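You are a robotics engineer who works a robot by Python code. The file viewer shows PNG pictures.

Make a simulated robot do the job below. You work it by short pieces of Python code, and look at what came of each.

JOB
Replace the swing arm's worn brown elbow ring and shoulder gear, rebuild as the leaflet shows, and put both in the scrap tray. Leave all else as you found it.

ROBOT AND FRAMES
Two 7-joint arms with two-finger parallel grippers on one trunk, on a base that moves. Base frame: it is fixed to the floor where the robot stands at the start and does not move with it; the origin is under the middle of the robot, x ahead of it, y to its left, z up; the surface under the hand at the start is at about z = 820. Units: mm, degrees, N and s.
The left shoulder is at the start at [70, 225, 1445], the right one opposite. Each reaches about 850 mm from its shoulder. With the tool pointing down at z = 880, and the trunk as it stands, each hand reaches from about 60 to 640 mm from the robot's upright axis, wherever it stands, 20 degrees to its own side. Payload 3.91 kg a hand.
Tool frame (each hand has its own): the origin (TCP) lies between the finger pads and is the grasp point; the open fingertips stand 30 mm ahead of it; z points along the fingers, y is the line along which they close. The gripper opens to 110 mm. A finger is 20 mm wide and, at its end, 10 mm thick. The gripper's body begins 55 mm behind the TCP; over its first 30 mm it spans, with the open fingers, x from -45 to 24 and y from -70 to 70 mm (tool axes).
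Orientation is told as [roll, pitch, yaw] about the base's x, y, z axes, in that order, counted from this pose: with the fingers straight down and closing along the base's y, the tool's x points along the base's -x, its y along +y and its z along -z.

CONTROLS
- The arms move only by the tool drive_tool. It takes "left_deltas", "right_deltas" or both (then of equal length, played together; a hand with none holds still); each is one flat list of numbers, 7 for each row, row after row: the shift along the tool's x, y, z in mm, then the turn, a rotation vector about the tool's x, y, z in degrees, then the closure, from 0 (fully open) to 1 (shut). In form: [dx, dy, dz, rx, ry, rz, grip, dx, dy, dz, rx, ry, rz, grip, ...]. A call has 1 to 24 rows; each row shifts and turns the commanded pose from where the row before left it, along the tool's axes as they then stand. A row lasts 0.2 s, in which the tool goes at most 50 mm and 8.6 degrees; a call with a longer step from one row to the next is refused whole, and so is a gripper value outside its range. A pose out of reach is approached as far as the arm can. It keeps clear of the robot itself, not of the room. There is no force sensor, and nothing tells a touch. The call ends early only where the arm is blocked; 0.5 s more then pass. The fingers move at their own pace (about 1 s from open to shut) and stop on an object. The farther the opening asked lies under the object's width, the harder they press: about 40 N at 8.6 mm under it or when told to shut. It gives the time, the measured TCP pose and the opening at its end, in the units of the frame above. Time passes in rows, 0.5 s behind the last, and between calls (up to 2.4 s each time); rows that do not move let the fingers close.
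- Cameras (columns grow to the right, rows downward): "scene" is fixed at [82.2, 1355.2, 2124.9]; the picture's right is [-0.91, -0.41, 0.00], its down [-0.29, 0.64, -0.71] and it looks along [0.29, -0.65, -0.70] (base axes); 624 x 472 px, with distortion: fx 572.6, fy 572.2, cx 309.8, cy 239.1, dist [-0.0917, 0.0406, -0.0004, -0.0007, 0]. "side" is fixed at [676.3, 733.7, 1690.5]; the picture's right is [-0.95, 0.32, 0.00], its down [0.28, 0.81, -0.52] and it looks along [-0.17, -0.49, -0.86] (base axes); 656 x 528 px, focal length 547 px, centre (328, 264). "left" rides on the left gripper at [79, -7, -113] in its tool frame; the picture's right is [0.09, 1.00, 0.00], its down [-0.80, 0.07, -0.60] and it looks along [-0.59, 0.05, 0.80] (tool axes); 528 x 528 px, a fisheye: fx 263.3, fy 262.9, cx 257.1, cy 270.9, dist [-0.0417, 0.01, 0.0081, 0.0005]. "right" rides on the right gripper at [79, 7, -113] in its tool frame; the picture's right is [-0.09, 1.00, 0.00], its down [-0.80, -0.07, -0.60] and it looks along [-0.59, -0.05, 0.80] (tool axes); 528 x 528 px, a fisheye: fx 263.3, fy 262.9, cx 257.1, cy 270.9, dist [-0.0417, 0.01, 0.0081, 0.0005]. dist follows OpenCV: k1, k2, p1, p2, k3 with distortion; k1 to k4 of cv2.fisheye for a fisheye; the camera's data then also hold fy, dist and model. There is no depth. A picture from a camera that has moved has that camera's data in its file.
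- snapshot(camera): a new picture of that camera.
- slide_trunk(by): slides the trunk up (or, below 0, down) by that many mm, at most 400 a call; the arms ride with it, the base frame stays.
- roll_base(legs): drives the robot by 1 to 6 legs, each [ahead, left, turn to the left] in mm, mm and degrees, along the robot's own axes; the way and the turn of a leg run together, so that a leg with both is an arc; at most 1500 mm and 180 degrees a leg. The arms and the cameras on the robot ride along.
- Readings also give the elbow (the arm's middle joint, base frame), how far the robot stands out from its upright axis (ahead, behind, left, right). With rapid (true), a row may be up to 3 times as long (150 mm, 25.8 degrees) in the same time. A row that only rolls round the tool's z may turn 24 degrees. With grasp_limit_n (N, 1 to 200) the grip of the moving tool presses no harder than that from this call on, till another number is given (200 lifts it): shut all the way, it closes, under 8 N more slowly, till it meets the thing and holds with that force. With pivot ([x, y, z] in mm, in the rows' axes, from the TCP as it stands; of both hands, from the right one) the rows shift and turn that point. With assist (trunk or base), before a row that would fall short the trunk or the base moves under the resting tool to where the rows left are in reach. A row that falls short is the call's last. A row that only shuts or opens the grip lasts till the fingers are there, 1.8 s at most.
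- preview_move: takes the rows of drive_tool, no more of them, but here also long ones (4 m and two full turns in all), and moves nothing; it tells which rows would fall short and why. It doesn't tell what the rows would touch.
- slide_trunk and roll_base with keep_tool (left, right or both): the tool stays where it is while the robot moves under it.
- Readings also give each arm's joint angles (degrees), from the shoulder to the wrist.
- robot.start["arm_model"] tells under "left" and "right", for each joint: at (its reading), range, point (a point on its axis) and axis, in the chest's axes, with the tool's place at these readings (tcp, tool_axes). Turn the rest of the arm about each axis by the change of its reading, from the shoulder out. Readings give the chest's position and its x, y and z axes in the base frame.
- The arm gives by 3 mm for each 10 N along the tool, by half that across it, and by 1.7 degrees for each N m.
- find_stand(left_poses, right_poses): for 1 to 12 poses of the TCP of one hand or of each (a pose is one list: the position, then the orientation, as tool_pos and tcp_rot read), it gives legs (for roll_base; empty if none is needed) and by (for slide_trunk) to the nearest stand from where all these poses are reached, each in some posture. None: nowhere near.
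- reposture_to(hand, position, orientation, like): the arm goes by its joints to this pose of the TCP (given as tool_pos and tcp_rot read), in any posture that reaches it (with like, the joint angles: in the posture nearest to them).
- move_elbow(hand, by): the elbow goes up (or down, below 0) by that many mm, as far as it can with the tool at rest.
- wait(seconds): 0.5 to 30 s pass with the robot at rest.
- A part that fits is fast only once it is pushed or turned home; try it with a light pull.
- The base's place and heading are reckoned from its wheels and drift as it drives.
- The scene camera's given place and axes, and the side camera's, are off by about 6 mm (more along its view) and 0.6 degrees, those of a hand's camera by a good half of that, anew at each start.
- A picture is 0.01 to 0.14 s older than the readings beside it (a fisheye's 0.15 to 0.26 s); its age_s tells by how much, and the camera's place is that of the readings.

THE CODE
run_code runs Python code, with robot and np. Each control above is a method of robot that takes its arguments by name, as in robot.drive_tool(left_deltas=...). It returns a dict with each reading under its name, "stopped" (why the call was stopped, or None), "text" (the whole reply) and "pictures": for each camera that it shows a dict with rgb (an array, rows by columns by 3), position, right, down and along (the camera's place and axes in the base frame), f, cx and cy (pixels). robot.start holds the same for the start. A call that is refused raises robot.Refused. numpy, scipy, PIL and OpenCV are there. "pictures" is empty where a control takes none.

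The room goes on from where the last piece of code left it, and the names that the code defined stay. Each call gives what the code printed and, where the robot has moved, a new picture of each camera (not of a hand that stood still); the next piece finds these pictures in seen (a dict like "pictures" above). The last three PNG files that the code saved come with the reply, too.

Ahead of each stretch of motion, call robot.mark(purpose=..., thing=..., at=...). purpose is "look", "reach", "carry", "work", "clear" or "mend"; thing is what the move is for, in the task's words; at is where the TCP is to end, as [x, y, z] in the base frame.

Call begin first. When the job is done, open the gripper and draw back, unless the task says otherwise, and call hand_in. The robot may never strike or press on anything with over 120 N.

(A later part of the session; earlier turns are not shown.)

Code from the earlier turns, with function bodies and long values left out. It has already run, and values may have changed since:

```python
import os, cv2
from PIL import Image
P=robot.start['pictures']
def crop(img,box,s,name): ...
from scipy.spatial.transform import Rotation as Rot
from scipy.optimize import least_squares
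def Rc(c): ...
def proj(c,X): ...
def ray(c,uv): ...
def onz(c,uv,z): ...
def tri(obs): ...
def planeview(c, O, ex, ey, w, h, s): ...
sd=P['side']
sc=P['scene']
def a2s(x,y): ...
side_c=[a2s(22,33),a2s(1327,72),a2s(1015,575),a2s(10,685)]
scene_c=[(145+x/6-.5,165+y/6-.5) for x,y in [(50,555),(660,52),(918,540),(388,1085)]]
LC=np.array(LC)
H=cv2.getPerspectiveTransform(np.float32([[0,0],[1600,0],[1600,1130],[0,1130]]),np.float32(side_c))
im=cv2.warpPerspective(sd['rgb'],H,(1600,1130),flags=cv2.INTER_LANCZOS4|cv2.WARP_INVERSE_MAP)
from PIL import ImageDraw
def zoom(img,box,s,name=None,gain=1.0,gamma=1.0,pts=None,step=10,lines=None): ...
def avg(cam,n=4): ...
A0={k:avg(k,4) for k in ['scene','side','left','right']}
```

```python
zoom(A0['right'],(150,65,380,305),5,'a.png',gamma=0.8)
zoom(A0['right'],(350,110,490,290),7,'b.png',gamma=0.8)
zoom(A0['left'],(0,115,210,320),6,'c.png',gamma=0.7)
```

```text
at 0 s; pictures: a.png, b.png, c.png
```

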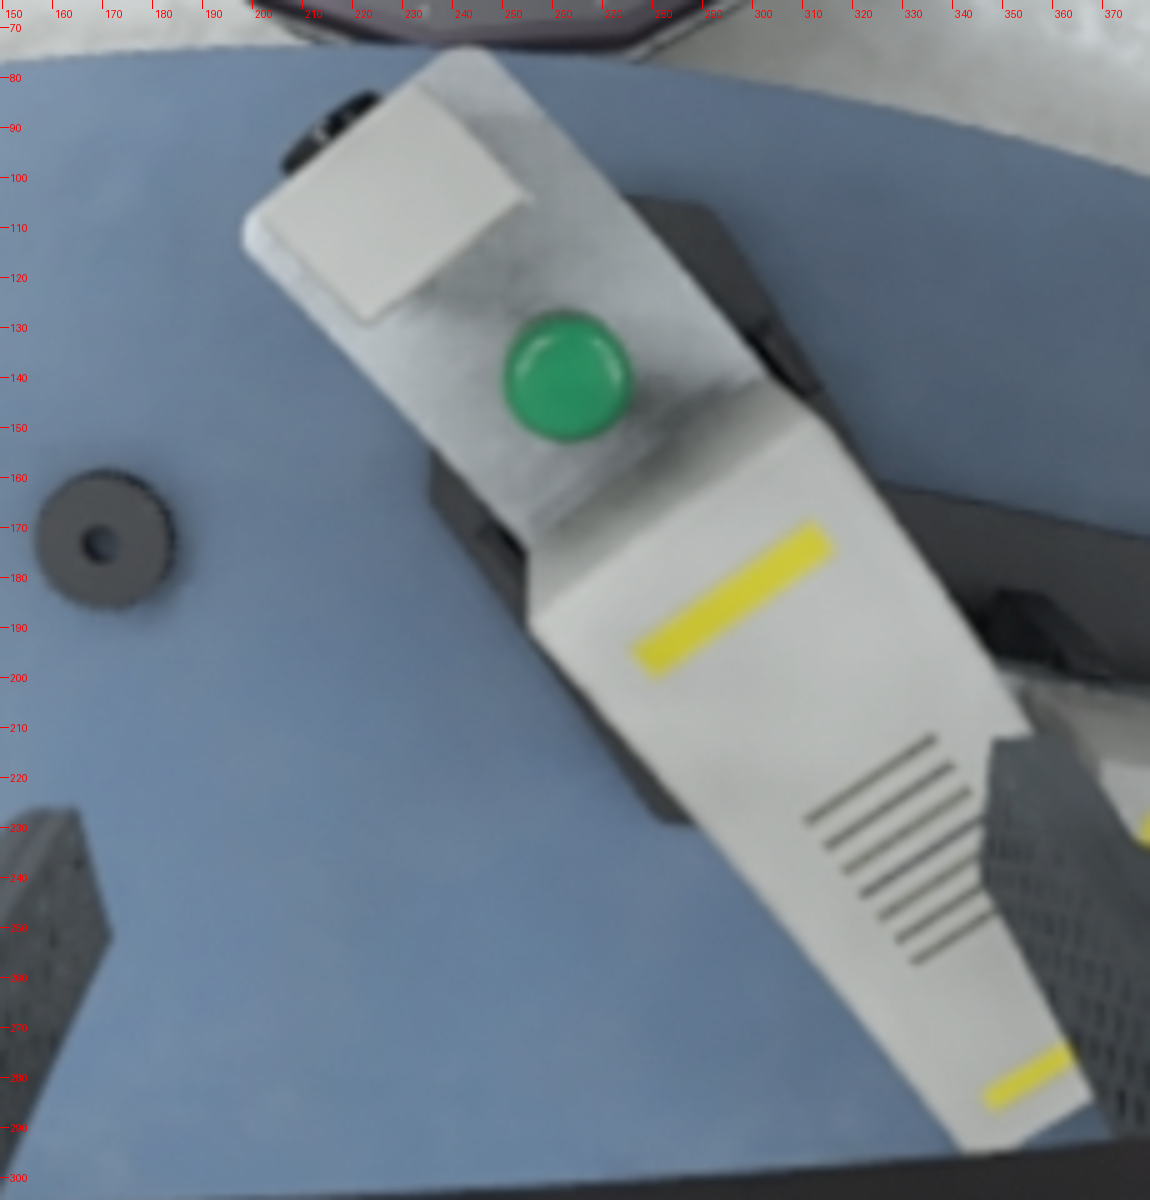

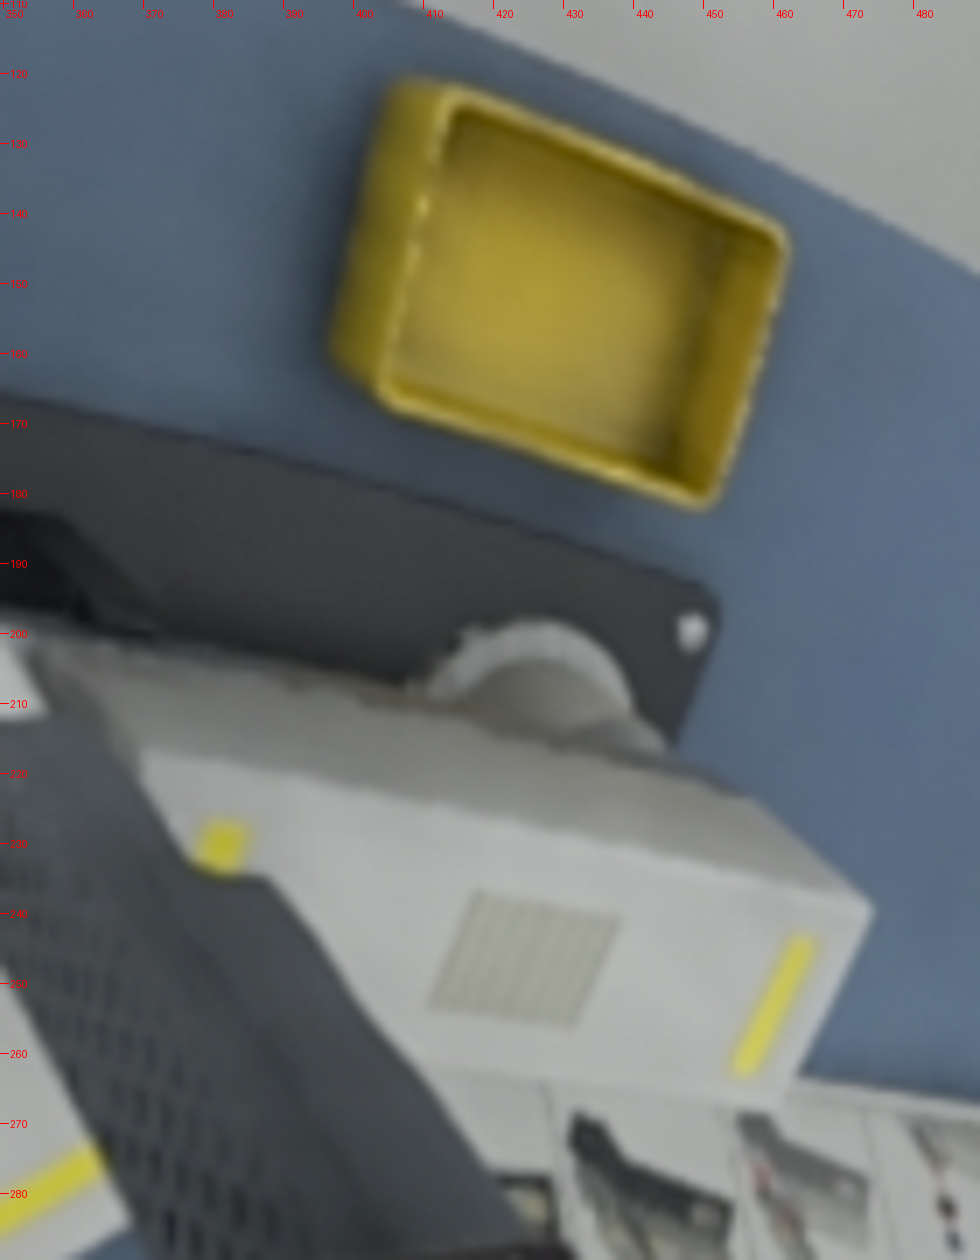

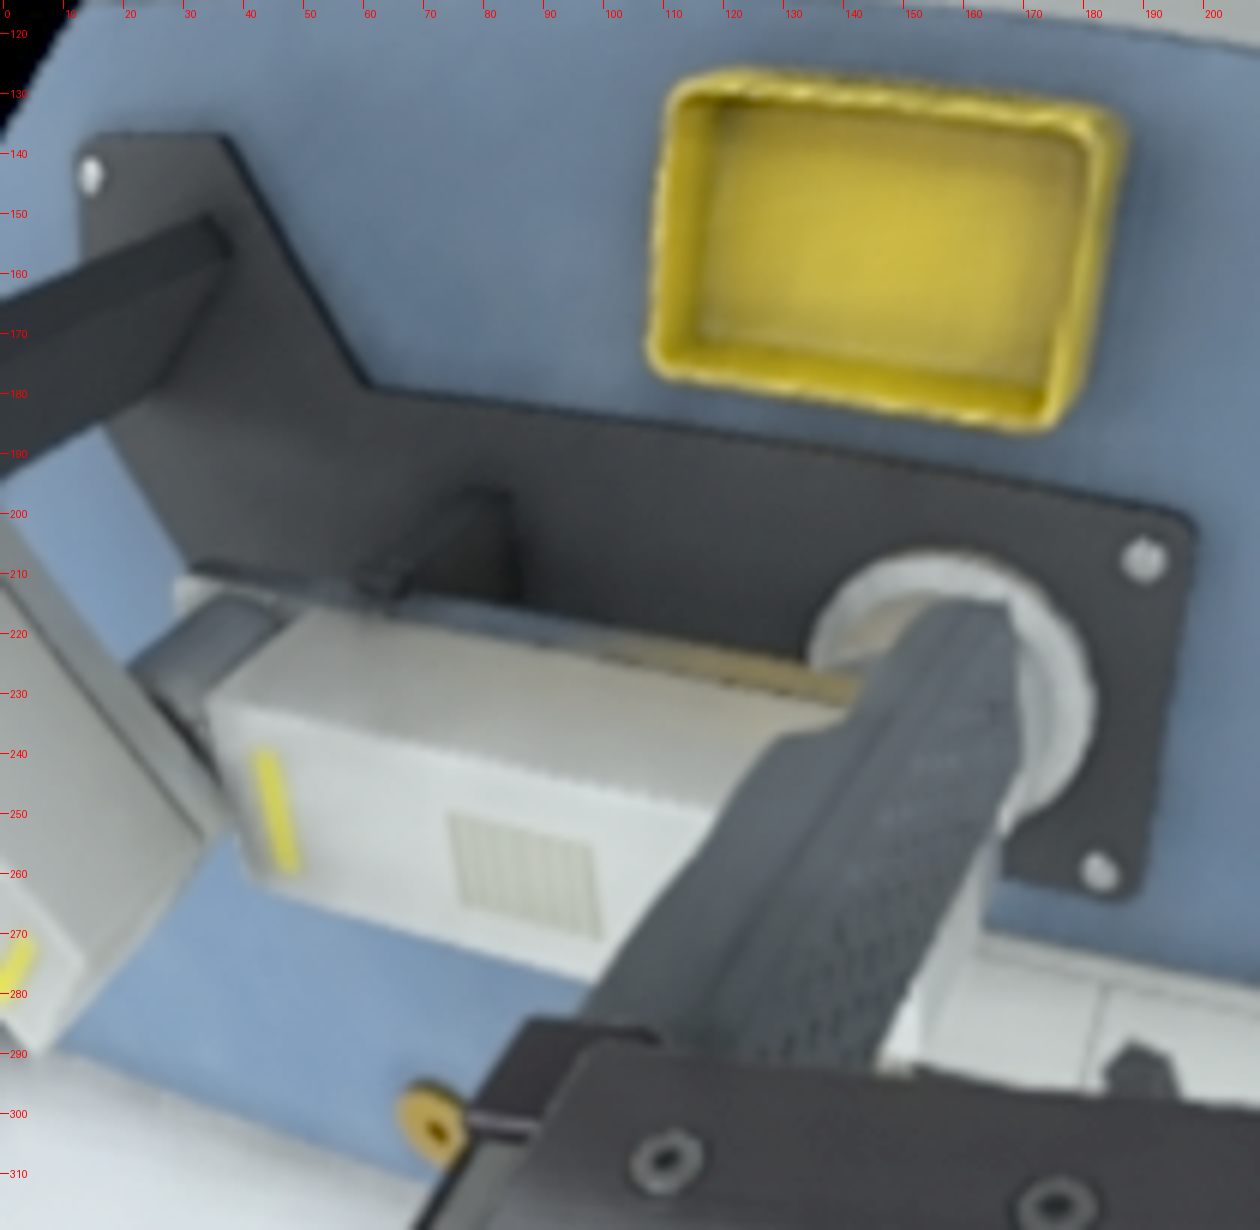

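```python
R0=np.diag([-1.,1,-1])
def rpy2R(r): return Rot.from_euler('xyz',r,degrees=True).as_matrix()@R0
def R2rpy(R): return Rot.from_matrix(R@R0.T).as_euler('xyz',degrees=True)
st=robot.start
for h in ['left','right']:
    R=rpy2R(st[h+'_tcp_rot']); p=np.array(st[h+'_tool_pos']); c=A0[h]
    print(h,R.T@(c['position']-p), np.round((Rc(c)@R)*1000))
def corr(c,e):
    d=dict(c); R=Rc(c)
    d['position']=c['position']+np.array(e[:3])@R
    R2=Rot.from_rotvec(np.radians(e[3:6])).as_matrix()@R
    d['right'],d['down'],d['along']=R2
    return d
VIEW={'sd0':('side',A0['side']),'sc0':('scene',A0['scene']),'L0':('left',A0['left']),'R0':('right',A0['right'])}
OBS={
'screwA':{'sd0':(346.4,303.5),'R0':(448.4,199.6),'L0':(190.2,207.7),'sc0':(317.25,288)},
'screwB':{'sd0':(292.1,311.0),'L0':(182.8,259.8),'sc0':(291,274.4)},
'screwD':{'sd0':(354.0,144.9),'L0':(14.7,143.7)},
'us_n':{'sd0':(325.5,253.75),'R0':(464.6,243.4)},
'us_f':{'sd0':(303.5,256.5),'R0':(455.4,263.1),'sc0':(306.25,245.4)},
'ue_n':{'sd0':(312.5,179.4),'R0':(382,226.9),'L0':(43.7,239.5)},
'ue_f':{'sd0':(292.5,181.75),'L0':(48,260.3)},
'uv1':{'sd0':(314.5,206.4),'R0':(417.4,236.4),'L0':(74.2,249.8)},
'uv2':{'sd0':(317.6,224.1),'R0':(438.4,240.6),'L0':(98.5,255.3)},
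'uv3':{'sd0':(301.6,226.2),'R0':(431.9,256.4),'L0':(100,271.5)},
'uv4':{'sd0':(299.6,208.3),'R0':(410.6,253.4),'L0':(76.3,265.5)},
'ft_f':{'sd0':(324,94.4),'R0':(278.5,197.5),'sc0':(381.1,185.25)},
'ft_n':{'sd0':(340.25,101.75),'R0':(314.1,171.1),'sc0':(383.6,192.4)},
'fe_f':{'sd0':(283.5,132.1),'R0':(346.7,285.3)},
'fe_n':{'sd0':(300.4,141.1),'L0':(4,271.2)},
'fv1':{'sd0':(312.5,107.5),'R0':(310.7,229.1)},
'fv2':{'sd0':(325.1,113.9),'R0':(336.7,211.9)},
'fv3':{'sd0':(299.9,119.75),'R0':(331.9,257.1)},
'b1':{'sd0':(347,77.25),'R0':(223.1,129.9),'sc0':(401.5,184.75)},
'b2':{'sd0':(360.25,83.5),'R0':(255.9,104.1),'sc0':(404,191.25)},
'b3':{'sd0':(368.25,76.75),'R0':(233.5,81.3),'sc0':(411.5,190.25)},
'b4':{'sd0':(354.9,69.5),'R0':(201.1,107.1),'sc0':(409.5,184.1)},
'green':{'R0':(262.9,139.7),'sc0':(393.4,193.6)},
'ring':{'sd0':(179.5,203.5),'L0':(72.3,302.8),'sc0':(291.25,203.5)},
'inner':{'sd0':(332.25,194.25),'L0':(60.8,178.8),'sc0':(362.6,243.75)},
}
zoom(A0['side'],(160,185,200,225),16,'a.png')
zoom(A0['left'],(120,195,420,310),4,'b.png',gamma=0.7)
R=rpy2R(st['right_tcp_rot']); p=np.array(st['right_tool_pos'])
fp=[p+R@np.array([x,y,30]) for y in(-55,55) for x in (10,-10)]
print(proj(A0['right'],fp), 'seen',[(165.1,226.1),(172.1,251.9),(347.9,212.9),(345.9,239.5)])
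R=rpy2R(st['left_tcp_rot']); p=np.array(st['left_tool_pos'])
fp=[p+R@np.array([x,y,30]) for y in(-55,55) for x in (10,-10)]
print(proj(A0['left'],fp))
zoom(A0['right'],(120,195,420,310),4,'c.png',gamma=0.7)
```

```text
left [  78.7   -7.9 -110.9] [[  85.  996.   -1.]
 [-801.   68. -595.]
 [-593.   52.  804.]]
right [  78.6    5.1 -113.7] [[ -88.  996.   -1.]
 [-801.  -71. -595.]
 [-592.  -51.  804.]]
[[172.2 229.7]
 [179.5 255.7]
 [346.6 216.1]
 [344.2 243.5]] seen [(165.1, 226.1), (172.1, 251.9), (347.9, 212.9), (345.9, 239.5)]
[[170.2 218.5]
 [172.7 246.2]
 [346.9 232. ]
 [339.3 258.1]]
at 0 s; pictures: a.png, b.png, c.png
```

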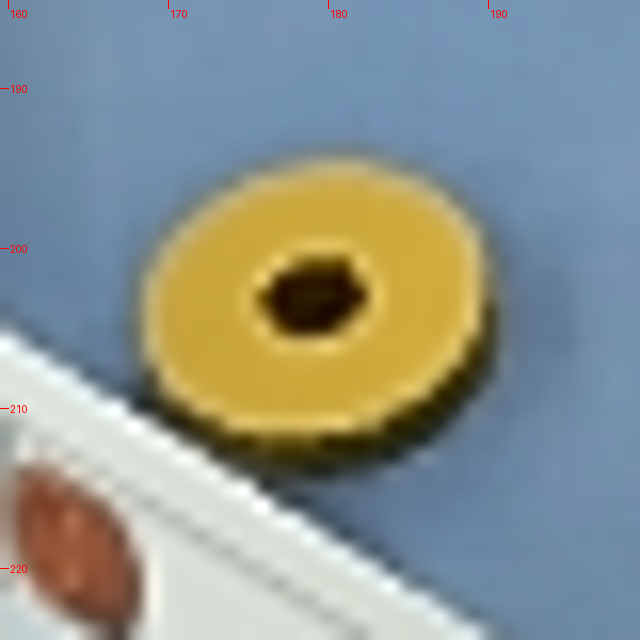

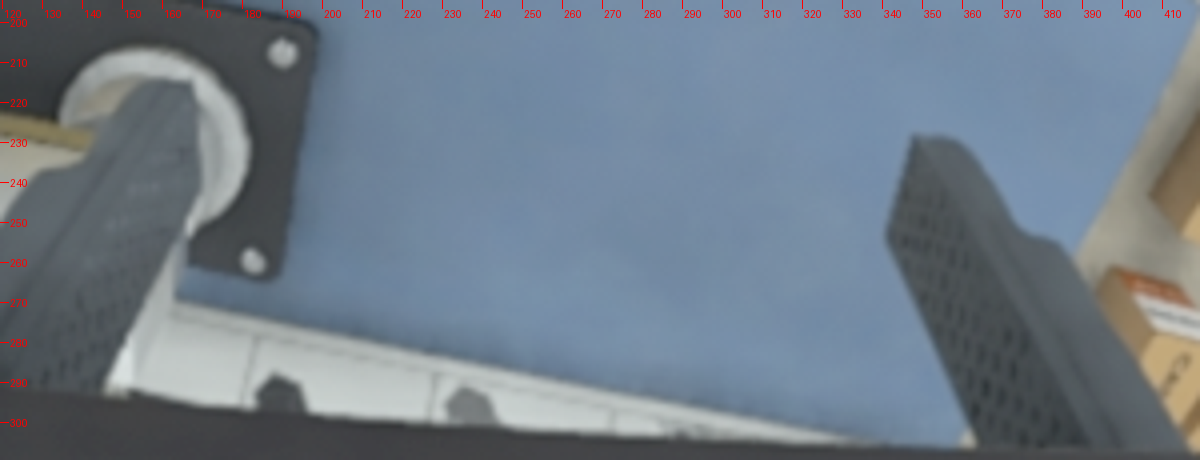

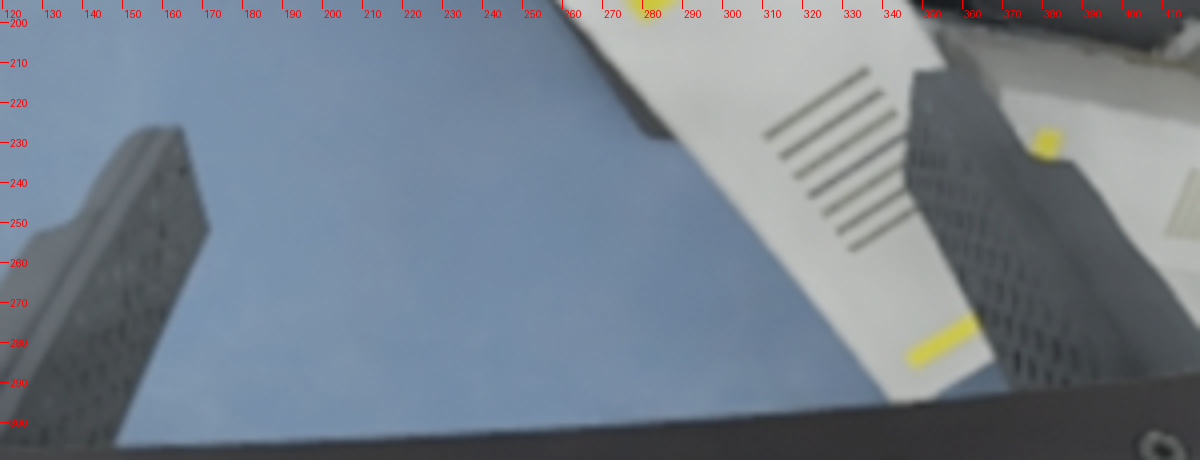

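```python
OBS['ring']['sd0']=(179.0,203.0)
NOM={'left':np.array([79,-7,-113.]),'right':np.array([79,7,-113.])}
# tool-frame nominal camera
def toolcam(h):
    c=dict(A0[h]); R=rpy2R(st[h+'_tcp_rot']); M=Rc(c)@R
    c['position']=NOM[h].copy(); c['right'],c['down'],c['along']=M; return c
TC={h:toolcam(h) for h in NOM}
FING=[('right',110,(10,-1),(165.1,226.1)),('right',110,(-10,-1),(172.1,251.9)),('right',110,(10,1),(347.9,212.9)),('right',110,(-10,1),(345.9,239.5)),
      ('left',110,(10,-1),(167.4,215.0)),('left',110,(10,1),(347.8,228.3)),('left',110,(-10,1),(341,253.5))]
CN=['side','scene','left','right']
E={k:np.zeros(6) for k in CN}; PT={}; DV={}
def BA(verbose=True,extra=None,sig=0.5):
    global E,PT,DV,FG
    names=list(OBS); hv=[v for v in VIEW if VIEW[v][0] in NOM]
    for n in names:
        if n not in PT: PT[n]=tri([(corr(VIEW[v][1],E[VIEW[v][0]]),uv) for v,uv in OBS[n].items()])[0]
    x0=np.concatenate([E[k] for k in CN]+[np.zeros(3)]+[DV.get(v,np.zeros(6)) for v in hv]+[PT[n] for n in names])
    def un(x):
        e={k:x[6*i:6*i+6] for i,k in enumerate(CN)}; fg=x[24:27]
        dv={v:x[27+6*i:33+6*i] for i,v in enumerate(hv)}; o=27+6*len(hv)
        return e,fg,dv,{n:x[o+3*i:o+3*i+3] for i,n in enumerate(names)}
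    byv={v:[n for n in names if v in OBS[n]] for v in VIEW}
    def res(x,det=False):
        e,fg,dv,pt=un(x); r=[]; D={}
        for v,ns in byv.items():
            if not ns: continue
            c=corr(VIEW[v][1],e[VIEW[v][0]]+dv.get(v,0))
            d=proj(c,[pt[n] for n in ns])-np.array([OBS[n][v] for n in ns]); r.append(d.ravel()/sig); D[v]=dict(zip(ns,d))
        for h,w,(fx,s),uv in FING:
            d=proj(corr(TC[h],e[h]),[fx*(1+fg[2]/10),s*(w/2+fg[0]),30+fg[1]])[0]-uv; r.append(d/0.7); D[(h,w,fx,s)]=d
        for k in CN:
            s=np.array([4,4,8,.45,.45,.45]) if k in('side','scene') else np.array([2,2,4,.3,.3,.3])
            r.append(e[k]/s)
        for v in hv: r.append(dv[v]/np.array([.5,.5,.5,.1,.1,.1]))
        r.append(fg/np.array([1,1,.5]))
        if extra: r.append(np.array(extra(pt)))
        return D if det else np.concatenate(r)
    s=least_squares(res,x0,loss='soft_l1',f_scale=2,x_scale='jac')
    E,FG,DV,PT2=un(s.x); PT.update(PT2)
    if verbose:
        print('cost',s.cost); 
        for k in CN: print(k,np.array2string(E[k],precision=2))
        print('fg',FG)
        D=res(s.x,True)
        for v,d in D.items():
            if isinstance(d,dict): print(v,'rms %.2f'%np.sqrt(np.mean(np.array(list(d.values()))**2)),{n:np.round(q,1).tolist() for n,q in d.items() if np.abs(q).max()>1},DV.get(v,''))
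            else: print(v,d)
def flat(pt):
    r=[]
    for g in (['us_n','us_f','ue_n','ue_f','uv1','uv2','uv3','uv4'],['ft_f','ft_n','fe_f','fe_n','fv1','fv2','fv3'],['b1','b2','b3','b4'],['screwA','screwB','screwD']):
        z=np.array([pt[n][2] for n in g]); r+=list((z-z.mean())/0.3)
    return r
BA(extra=flat)
for n in OBS: print(n,PT[n])
def C(v): return corr(VIEW[v][1],E[VIEW[v][0]]+DV.get(v,0))
```

```text
cost 18.39335072129837
side [ 0.62  0.46 -1.15  0.17  0.46 -0.03]
scene [ 1.02 -0.09 -4.62 -0.28 -0.32  0.1 ]
left [-0.1   1.49  2.74 -0.02  0.13 -0.14]
right [ 0.16  2.17  5.54  0.08 -0.06  0.28]
fg [ 1.1  0.2 -0.5]
sd0 rms 0.25 {} 
sc0 rms 0.28 {} 
L0 rms 0.20 {} [-0.1  0.1 -0.  -0.   0.  -0. ]
R0 rms 0.14 {} [ 0.  -0.1  0.1 -0.  -0.   0. ]
('right', 110, 10, -1) [-0.1  0.2]
('right', 110, -10, -1) [0.2 0.1]
('right', 110, 10, 1) [ 0.2 -0.3]
('right', 110, -10, 1) [-0.3  0.3]
('left', 110, 10, -1) [0.2 0. ]
('left', 110, 10, 1) [ 0.1 -0. ]
('left', 110, -10, 1) [-0.2 -0. ]
screwA [512.  330.3 826.9]
screwB [607.2 313.2 826.9]
screwD [372.7 -17.6 827. ]
us_n [535.7 286.8 939.2]
us_f [570.9 280.7 939.2]
ue_n [508.3 132.4 939.1]
ue_f [543.4 126.4 939.2]
uv1 [523.  189.6 939.1]
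uv2 [529.8 228.8 939.2]
uv3 [555.8 224.1 939.3]
uv4 [548.6 184.7 939.2]
ft_f [ 443.4    5.1 1005.2]
ft_n [ 422.7   33.4 1005.2]
fe_f [ 538.1   70.3 1005.2]
fe_n [ 516.8   99.4 1005.2]
fv1 [ 473.2   30.9 1005.2]
fv2 [ 457.9   52.8 1005.3]
fv3 [ 503.    51.5 1005.2]
b1 [386.5 -32.1 998. ]
b2 [368.9  -6.3 998.1]
b3 [348.8 -20.6 998. ]
b4 [365.6 -46.4 998.1]
green [399.9  -3.3 979.7]
ring [751.6  11.8 824. ]
inner [456.5  88.5 821.4]
at 0 s; pictures: none, as the robot has not moved
```

```python
sd=C('sd0'); sc=C('sc0'); r0=C('R0'); l0=C('L0')
UC=np.array([onz(sd,u,939.2) for u in [(299.75,268.5),(333.25,263.9),(316.6,170.5),(286.4,173.9)]])
FC=np.array([onz(sd,u,1005.2) for u in [(274.25,135.25),(300.1,149.75),(349.5,99.75),(325.25,87.75)]])
for Q in (UC,FC):
    print(Q,Q.mean(0),[np.linalg.norm(Q[i]-Q[(i+1)%4]).round(1) for i in range(4)])
def zat(c,uv,xy):
    d=ray(c,uv); p=c['position']; t=(np.array(xy[:2])-p[:2])@d[:2]/(d[:2]@d[:2]); X=p+t*d
    return round(X[2],1), round(np.linalg.norm(X[:2]-xy[:2]),1)
print('upper cover bottom',zat(sd,(300.6,282.9),UC[0]),zat(sd,(332.5,279),UC[1]),'link bottom',zat(sd,(301,285.8),UC[0]))
print('fore cover bottom',zat(sd,(277.2,156),FC[0]),zat(sd,(299.8,168.3),FC[1]),zat(sd,(348,121),FC[2]),'link bottom',zat(sd,(277.3,160),FC[0]),zat(sd,(299.8,172.5),FC[1]))
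print('link tip corners', [onz(r0,u,953) for u in [(243,71),(196,110)]])
print('tray', [tri([(sd,a),(r0,b),(l0,c_),(sc,d)]) for a,b,c_,d in [((354.5,234.5),(404.5,166),(108.5,175),(350.8,263)),((392,230.5),(413,123),(112,130),(370.5,272.5)),((403.5,277.5),(461.5,143),(183,136),(352.7,294.5)),((364.5,283.5),(451,181),(174,184.5),(332.5,283.5))]])
for z in (814,818,822,826): print('gear',z,onz(r0,(169.3,173),z),onz(r0,(156.5,173),z),onz(r0,(183,173),z), proj(sd,onz(r0,(169.3,173),z)))
print('ring',onz(sd,(168.3,204.5),824),onz(sd,(189.8,201.5),824))
print('table',[onz(sd,u,816) for u in [(158,80),(353,60),(470,510),(400,230),(157,190)]],[onz(sc,u,816) for u in [(153,317),(283,402),(447,192),(340,151)]])
print('leaflet',[tri([(sd,a),(sc,b)]) for a,b in zip(side_c,scene_c)])
# top view
tv=planeview(sd,(900,700,816),(0,-1,0),(-1,0,0),1000,620,1.2); Image.fromarray(tv).save('a.png')
tv=planeview(r0,(900,700,816),(0,-1,0),(-1,0,0),1000,620,1.2); Image.fromarray(tv).save('b.png')
```

```text
[[583.2 300.1 939.2]
 [529.8 309.2 939.2]
 [495.2 115.7 939.2]
 [548.4 105.8 939.2]] [539.1 207.7 939.2] [np.float64(54.1), np.float64(196.6), np.float64(54.2), np.float64(197.4)]
[[ 555.3   72.5 1005.2]
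 [ 523.3  118.3 1005.2]
 [ 405.1   33.4 1005.2]
 [ 436.2  -10.  1005.2]] [ 480.    53.5 1005.2] [np.float64(55.8), np.float64(145.4), np.float64(53.4), np.float64(144.8)]
upper cover bottom (np.float64(891.9), np.float64(1.0)) (np.float64(889.8), np.float64(1.2)) link bottom (np.float64(881.8), np.float64(0.9))
fore cover bottom (np.float64(953.4), np.float64(0.5)) (np.float64(958.8), np.float64(2.9)) (np.float64(953.8), np.float64(1.4)) link bottom (np.float64(942.9), np.float64(0.2)) (np.float64(947.7), np.float64(3.5))
link tip corners [array([334.7, -15. , 953. ]), array([366.6, -60.7, 953. ])]
tray [(array([453. , 208.5, 845.1]), [array([0.3, 0. ]), array([-0.2, -0.2]), array([0.1, 0.7]), array([0.1, 0. ])]), (array([384.3, 220.3, 843.7]), [array([-0.7, -0.5]), array([0.4, 0.2]), array([ 0.1, -0.4]), array([0.1, 0.3])]), (array([401.8, 323.8, 844.5]), [array([0.6, 0.5]), array([0.1, 0.5]), array([-1.4,  0.4]), array([0.1, 0.3])]), (array([471.1, 311.3, 845.1]), [array([ 0.6, -0.5]), array([-0. ,  0.5]), array([-0.8,  1. ]), array([0.1, 0.7])])]
gear 814 [ 455.1 -149.   814. ] [ 451.1 -170.3  814. ] [ 458.9 -126.9  814. ] [[298.5 116.6]]
gear 818 [ 454.2 -147.5  818. ] [ 450.3 -168.6  818. ] [ 457.9 -125.7  818. ] [[299.  115.6]]
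gear 822 [ 453.3 -146.   822. ] [ 449.5 -166.9  822. ] [ 457.  -124.4  822. ] [[299.5 114.6]]
gear 826 [ 452.4 -144.5  826. ] [ 448.6 -165.2  826. ] [ 456.1 -123.1  826. ] [[299.9 113.6]]
ring [772.5   8.8 824. ] [730.7  15.2 824. ]
table [array([ 732.3, -368.1,  816. ]), array([ 276.7, -284.9,  816. ]), array([451.9, 702.4, 816. ]), array([358.9, 208.8, 816. ]), array([788.8, -42.1, 816. ])] [array([902.3, 619.4, 816. ]), array([441.1, 707.1, 816. ]), array([ 273.5, -287.6,  816. ]), array([ 717.4, -356.1,  816. ])]
leaflet [(array([ 847.2,  613.1, 1084.7]), [array([ 0.8, -1.1]), array([-0.5,  0.1])]), (array([ 775.7,  199.3, 1082.5]), [array([-0. ,  0.7]), array([ 0.2, -0.3])]), (array([626.7, 225. , 823.4]), [array([ 0. , -0.1]), array([-0.1,  0. ])]), (array([699.5, 640.5, 824.4]), [array([ 0.2, -0.3]), array([-0.2,  0.1])])]
at 0 s; pictures: a.png, b.png
```

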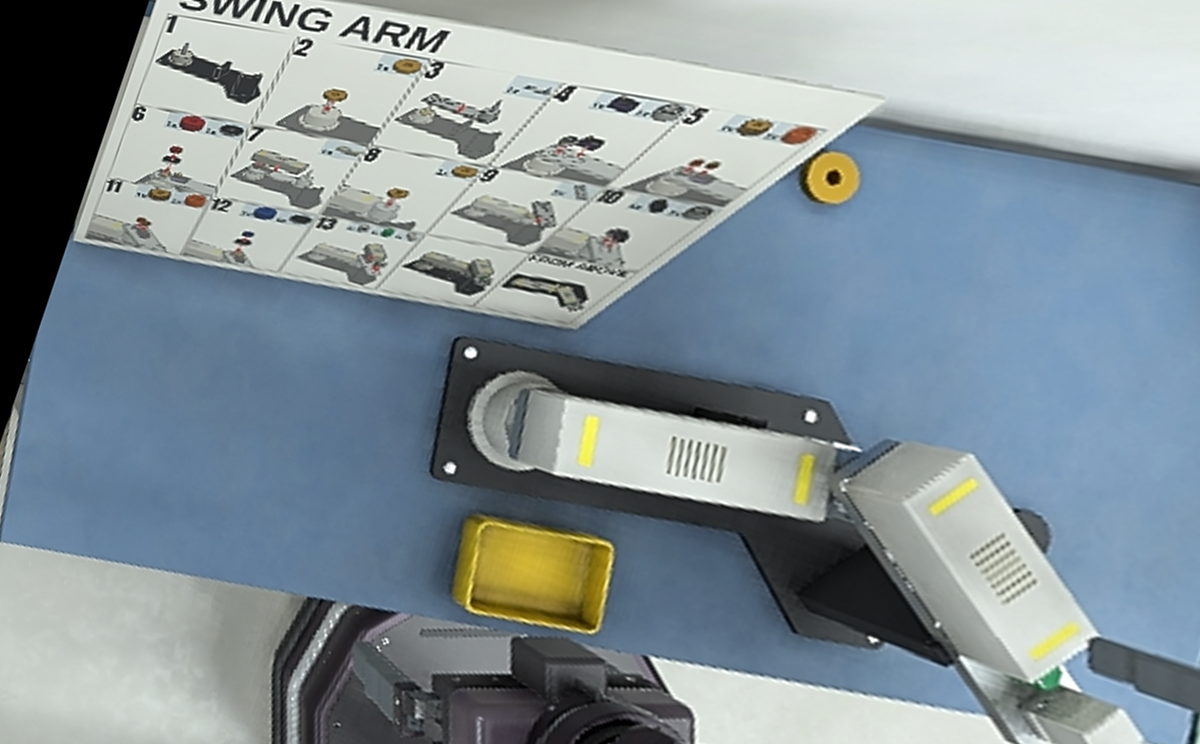

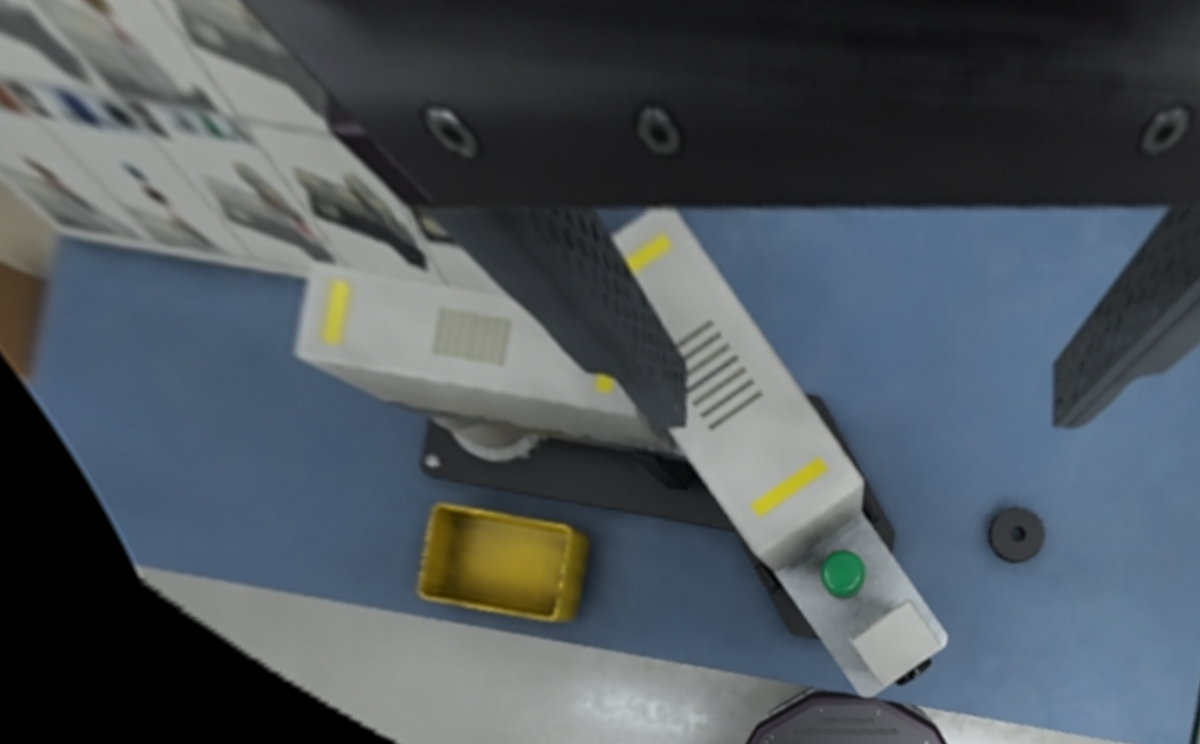

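```python
sdA=avg('side',16)
H=cv2.getPerspectiveTransform(np.float32([[0,0],[1600,0],[1600,1130],[0,1130]]),np.float32(side_c))
im=cv2.warpPerspective(sdA['rgb'],H,(1600,1130),flags=cv2.INTER_CUBIC|cv2.WARP_INVERSE_MAP)
Image.fromarray(im[440:1120,20:660]).resize((1152,1224),Image.BICUBIC).save('a.png')
Image.fromarray(im[110:790,940:1590]).resize((1170,1224),Image.BICUBIC).save('b.png')
print(robot.find_stand(right_poses=[[751.6,11.8,845,0,0,0],[517,80,990,0,0,35],[453,-146,845,0,0,0],[480,53,1060,0,0,35]],left_poses=[[552,278,930,0,0,0],[453,-146,845,0,0,0],[540,207,930,0,0,-100],[540,500,860,0,0,-100]]))
```

```text
{'stopped': None, 'text': 'legs: None\nby: None', 'legs': None, 'by': None, 'pictures': {}}
at 0 s; pictures: scene, side, a.png, b.png
```

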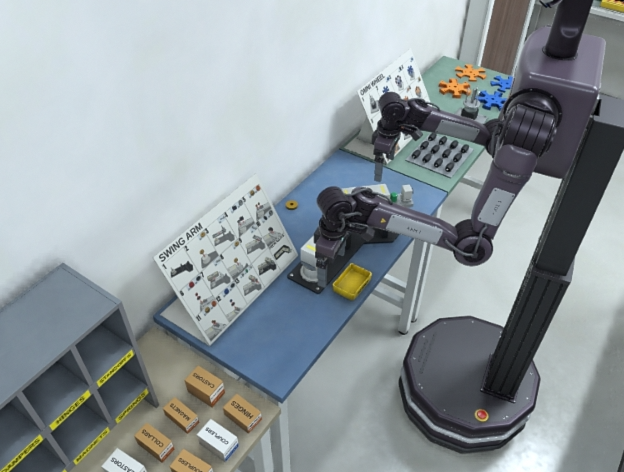

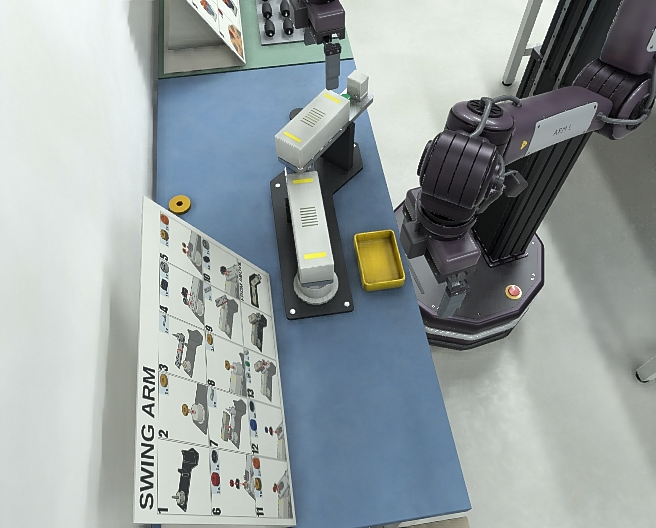

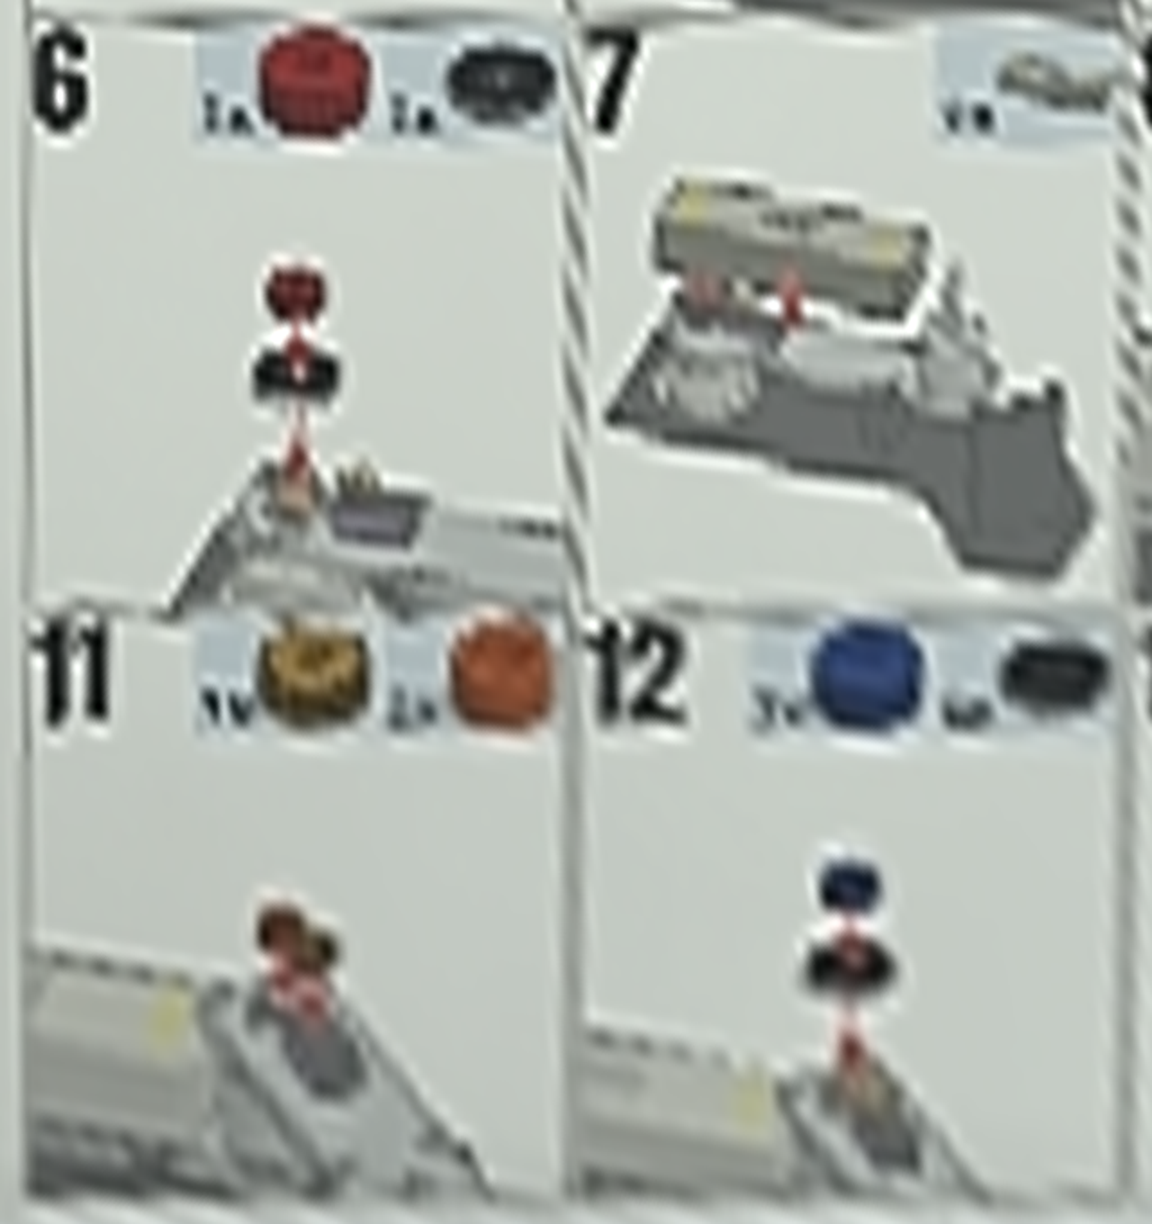

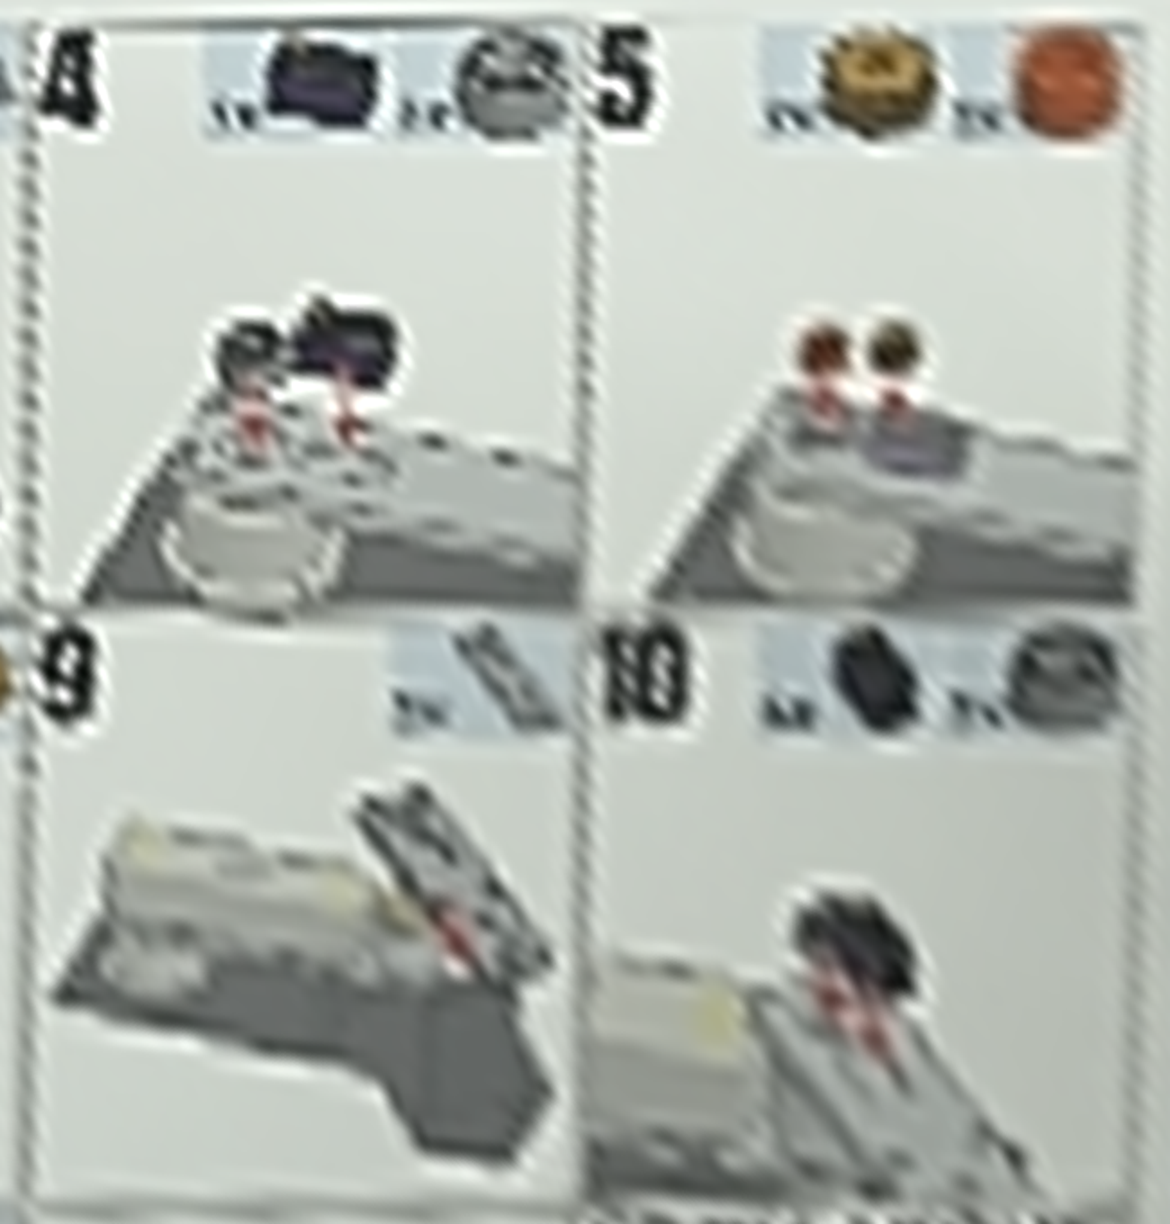

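```python
print('legs',onz(sc,(403,333),0),onz(sc,(413,320),0),'base',[onz(sc,u,250) for u in [(405,365),(438,318),(410,390),(470,315),(540,400)]])
AM=robot.start['arm_model']
def FK(h,q):
    m=AM[h]; T=np.eye(4); pts=[]
    for i in range(7):
        a=np.array(m['axis'][i]); a/=np.linalg.norm(a); p=np.array(m['point'][i])
        pts.append(T[:3,:3]@p+T[:3,3])
        R=Rot.from_rotvec(a*np.radians(q[i]-m['at'][i])).as_matrix(); Ti=np.eye(4); Ti[:3,:3]=R; Ti[:3,3]=p-R@p; T=T@Ti
    return T[:3,:3]@np.array(m['tcp'])+T[:3,3], T[:3,:3]@np.array(m['tool_axes']).T, pts
def IK(h,p,yaw,base=(0,0,0),dz=0,q0=None):
    Rb=Rot.from_euler('z',base[2],degrees=True).as_matrix()
    pc=Rb.T@(np.array(p,float)-np.array([base[0],base[1],0]))-np.array([5.6,2.5,1445.6+dz]); Rt=Rb.T@rpy2R([0,0,yaw])
    rg=np.array(AM[h]['range']); mid=rg.mean(1); half=(rg[:,1]-rg[:,0])/2
    def f(q):
        a,R,_=FK(h,q)
        return np.concatenate([a-pc,np.degrees(Rot.from_matrix(R@Rt.T).as_rotvec())*3,0.5*((q-mid)/half)**3])
    best=None
    for d in (0,90,-90):
        q=np.array(AM[h]['at'] if q0 is None else q0,float); q[6]=np.clip(q[6]+d,-170,170)
        s=least_squares(f,q,bounds=(rg[:,0],rg[:,1]))
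        if best is None or s.cost<best.cost: best=s
        if s.cost<0.3: break
    return np.linalg.norm(f(best.x)[:6]),best.x
tests=[('right',(751.6,11.8,847),20),('right',(552,278,940),80),('right',(552,278,1000),80),('right',(453,-146,847),40),('right',(480,53,1080),35),('right',(428,266,900),80),('right',(620,-220,860),35),('left',(539,207,1010),-100),('left',(539,207,1010),80),('left',(540,520,860),-100),('left',(540,520,860),80)]
for base,dz in [((130,40,0),-120),((150,50,5),-100),((150,50,0),-150)]:
    print(base,dz)
    for h,p,y in tests:
        e,q=IK(h,p,y,base,dz); print('  ',h,p,y,round(e,1),q.round())
```

```text
legs [ 321.5 -238.9    0. ] [ 301.6 -329.4    0. ] base [array([239.1,  90.5, 250. ]), array([ 183.7, -183.8,  250. ]), array([188.3, 187.7, 250. ]), array([  64.9, -254. ,  250. ]), array([-269.8,   33.4,  250. ])]
(130, 40, 0) -120
   right (751.6, 11.8, 847) 20 0.0 [ 50. -13. -16.  24. -16. -74.  15.]
   right (552, 278, 940) 80 35.3 [ 23. -23. -51.  68.  -8. -92. -17.]
   right (552, 278, 1000) 80 41.1 [  25.  -23.  -56.   76.   14. -101.  -35.]
   right (453, -146, 847) 40 0.0 [-21.   9. -19. 115.  36. -93. -56.]
   right (480, 53, 1080) 35 49.6 [   1.   -1.  -40.  128.   -0. -115.    5.]
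   right (428, 266, 900) 80 0.0 [ 12. -22. -62.  73.   4. -98. -20.]
   right (620, -220, 860) 35 0.0 [  9.   3.  -2.  87.  26. -96. -60.]
   left (539, 207, 1010) -100 18.3 [  -3.    0.  -10.  123.    0. -115.  -90.]
   left (539, 207, 1010) 80 18.3 [  -3.    0.  -10.  123.    0. -115.   90.]
   left (540, 520, 860) -100 0.0 [  10.    5.   47.   84.  -41.  -97. -105.]
   left (540, 520, 860) 80 0.0 [  7.   7.  29.  86.  29. -96.  21.]
(150, 50, 5) -100
   right (751.6, 11.8, 847) 20 0.0 [ 44.  -2. -20.  35. -45. -72.  45.]
   right (552, 278, 940) 80 8.3 [ 22. -23. -46.  67.  -0. -96. -24.]
   right (552, 278, 1000) 80 10.7 [  26.  -23.  -53.   73.   24. -105.  -42.]
   right (453, -146, 847) 40 0.0 [-30.   3. -10. 117.  41. -86. -65.]
   right (480, 53, 1080) 35 41.1 [  -5.    4.  -37.  134.   -0. -115.    8.]
   right (428, 266, 900) 80 0.0 [  9. -16. -62.  79.   5. -97. -18.]
   right (620, -220, 860) 35 0.0 [  1.   2.   6.  92.  29. -94. -65.]
   left (539, 207, 1010) -100 9.2 [  -2.    1.  -17.  120.    0. -115.  -88.]
   left (539, 207, 1010) 80 9.2 [  -2.    1.  -17.  120.    0. -115.   92.]
   left (540, 520, 860) -100 0.0 [   9.    4.   39.   83.  -44.  -93. -100.]
   left (540, 520, 860) 80 0.0 [  7.   5.  23.  84.  32. -93.  19.]
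(150, 50, 0) -150
   right (751.6, 11.8, 847) 20 0.0 [ 47.  -7. -19.  35. -50. -78.  47.]
   right (552, 278, 940) 80 27.2 [  22.  -23.  -55.   74.   11. -100.  -33.]
   right (552, 278, 1000) 80 31.9 [  29.  -23.  -61.   78.   34. -110.  -49.]
   right (453, -146, 847) 40 0.0 [-24.  14. -19. 123.  38. -97. -54.]
   right (480, 53, 1080) 35 63.8 [  -1.    1.  -41.  136.   -0. -115.    6.]
   right (428, 266, 900) 80 0.0 [  11.  -20.  -66.   81.   12. -104.  -24.]
   right (620, -220, 860) 35 0.0 [   5.    5.   -2.   96.   25. -102.  -58.]
   left (539, 207, 1010) -100 31.7 [  -7.    1.  -12.  131.    0. -115.  -88.]
   left (539, 207, 1010) 80 31.7 [  -7.    1.  -12.  131.    0. -115.   92.]
   left (540, 520, 860) -100 0.0 [   8.   -0.   47.   95.  -31. -102. -116.]
   left (540, 520, 860) 80 0.0 [   2.    7.   30.   96.   24. -102.   26.]
at 0 s; pictures: none, as the robot has not moved
```

```python
import time
def IK2(h,p,yaw,base=(0,0,0),dz=0):
    Rb=Rot.from_euler('z',base[2],degrees=True).as_matrix()
    pc=Rb.T@(np.array(p,float)-np.array([base[0],base[1],0]))-np.array([5.6,2.5,1445.6+dz]); Rt=Rb.T@rpy2R([0,0,yaw])
    rg=np.array(AM[h]['range'])
    def f(q):
        a,R,_=FK(h,q); m=np.minimum(q-rg[:,0],rg[:,1]-q)
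        return np.concatenate([a-pc,np.degrees(Rot.from_matrix(R@Rt.T).as_rotvec())*3,1.0*np.exp(-m/8)])
    best=None
    for q in ([10,5,-20,90,0,-100,0],[10,40,-50,90,-20,-90,0]):
        s=least_squares(f,np.array(q,float),bounds=(rg[:,0],rg[:,1]),max_nfev=40)
        if best is None or s.cost<best.cost: best=s
    q=best.x
    return np.linalg.norm(f(q)[:6]),np.minimum(q-rg[:,0],rg[:,1]-q).min(),q
tests=[('right',(751.6,11.8,847),20),('right',(552,278,940),80),('right',(552,278,1000),80),('right',(453,-146,847),40),('right',(480,53,1060),35),('right',(620,-220,860),35),('left',(539,207,1000),-100),('left',(540,520,860),-100)]
t=time.time()
for base in [(130,80,0),(130,80,10),(170,100,10),(170,60,15),(200,100,5)]:
    print(base,[ (lambda r:(round(r[0]),round(r[1])))(IK2(h,p,y,base,0)) for h,p,y in tests],time.time()-t)
```

```text
(130, 80, 0) [(32, 5), (10, 0), (10, 0), (0, 34), (0, 5), (0, 35), (0, 15), (0, 39)] 3.414456367492676
(130, 80, 10) [(7, 5), (0, 7), (0, 5), (0, 34), (0, 5), (0, 32), (0, 15), (0, 40)] 6.899144411087036
(170, 100, 10) [(0, 28), (0, 11), (0, 10), (0, 41), (0, 7), (0, 26), (0, 15), (0, 36)] 9.410630226135254
(170, 60, 15) [(0, 30), (0, 10), (0, 9), (0, 42), (0, 7), (0, 28), (0, 15), (0, 40)] 11.895318508148193
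(200, 100, 5) [(0, 25), (0, 9), (0, 9), (0, 42), (0, 7), (0, 30), (0, 15), (0, 35)] 13.87153959274292
at 0 s; pictures: none, as the robot has not moved
```

```python
robot.mark(purpose='reach',thing='swing arm forearm cover',at=[605,170,1088])
r=robot.roll_base(legs=[[167,103,10]])
print(r['text'])
```

```text
t: 2.3
left_tool_pos: [508.2, 608.7, 1070.6]
left_tcp_rot: [-0.2, 0.0, 9.8]
left_grip_width: 109.7
left_joint angles: [5.8, 13.2, 16.9, 100.4, 29.6, -112.5, -46.2]
left_elbow: [217.4, 431.0, 1158.6]
right_tool_pos: [589.0, 181.7, 1087.8]
right_tcp_rot: [-0.1, 0.1, 9.7]
right_grip_width: 110.2
right_joint angles: [11.5, -6.5, -29.4, 99.9, 0.0, -113.0, 30.1]
right_elbow: [325.4, -40.2, 1156.3]
trunk travel left (down, up): [-940.0, 0.0]
robot x, y, heading: [153.2, 113.7, 9.7]
stands out: [495.0, 265.0, 495.0, 283.0]
chest position: [155.5, 119.7, 1444.3]
chest axes: [[0.9855, 0.1698, -0.004], [-0.1698, 0.9855, -0.0022], [0.0035, 0.0028, 1.0]]
at 2 s; pictures: scene, right, left, side
```

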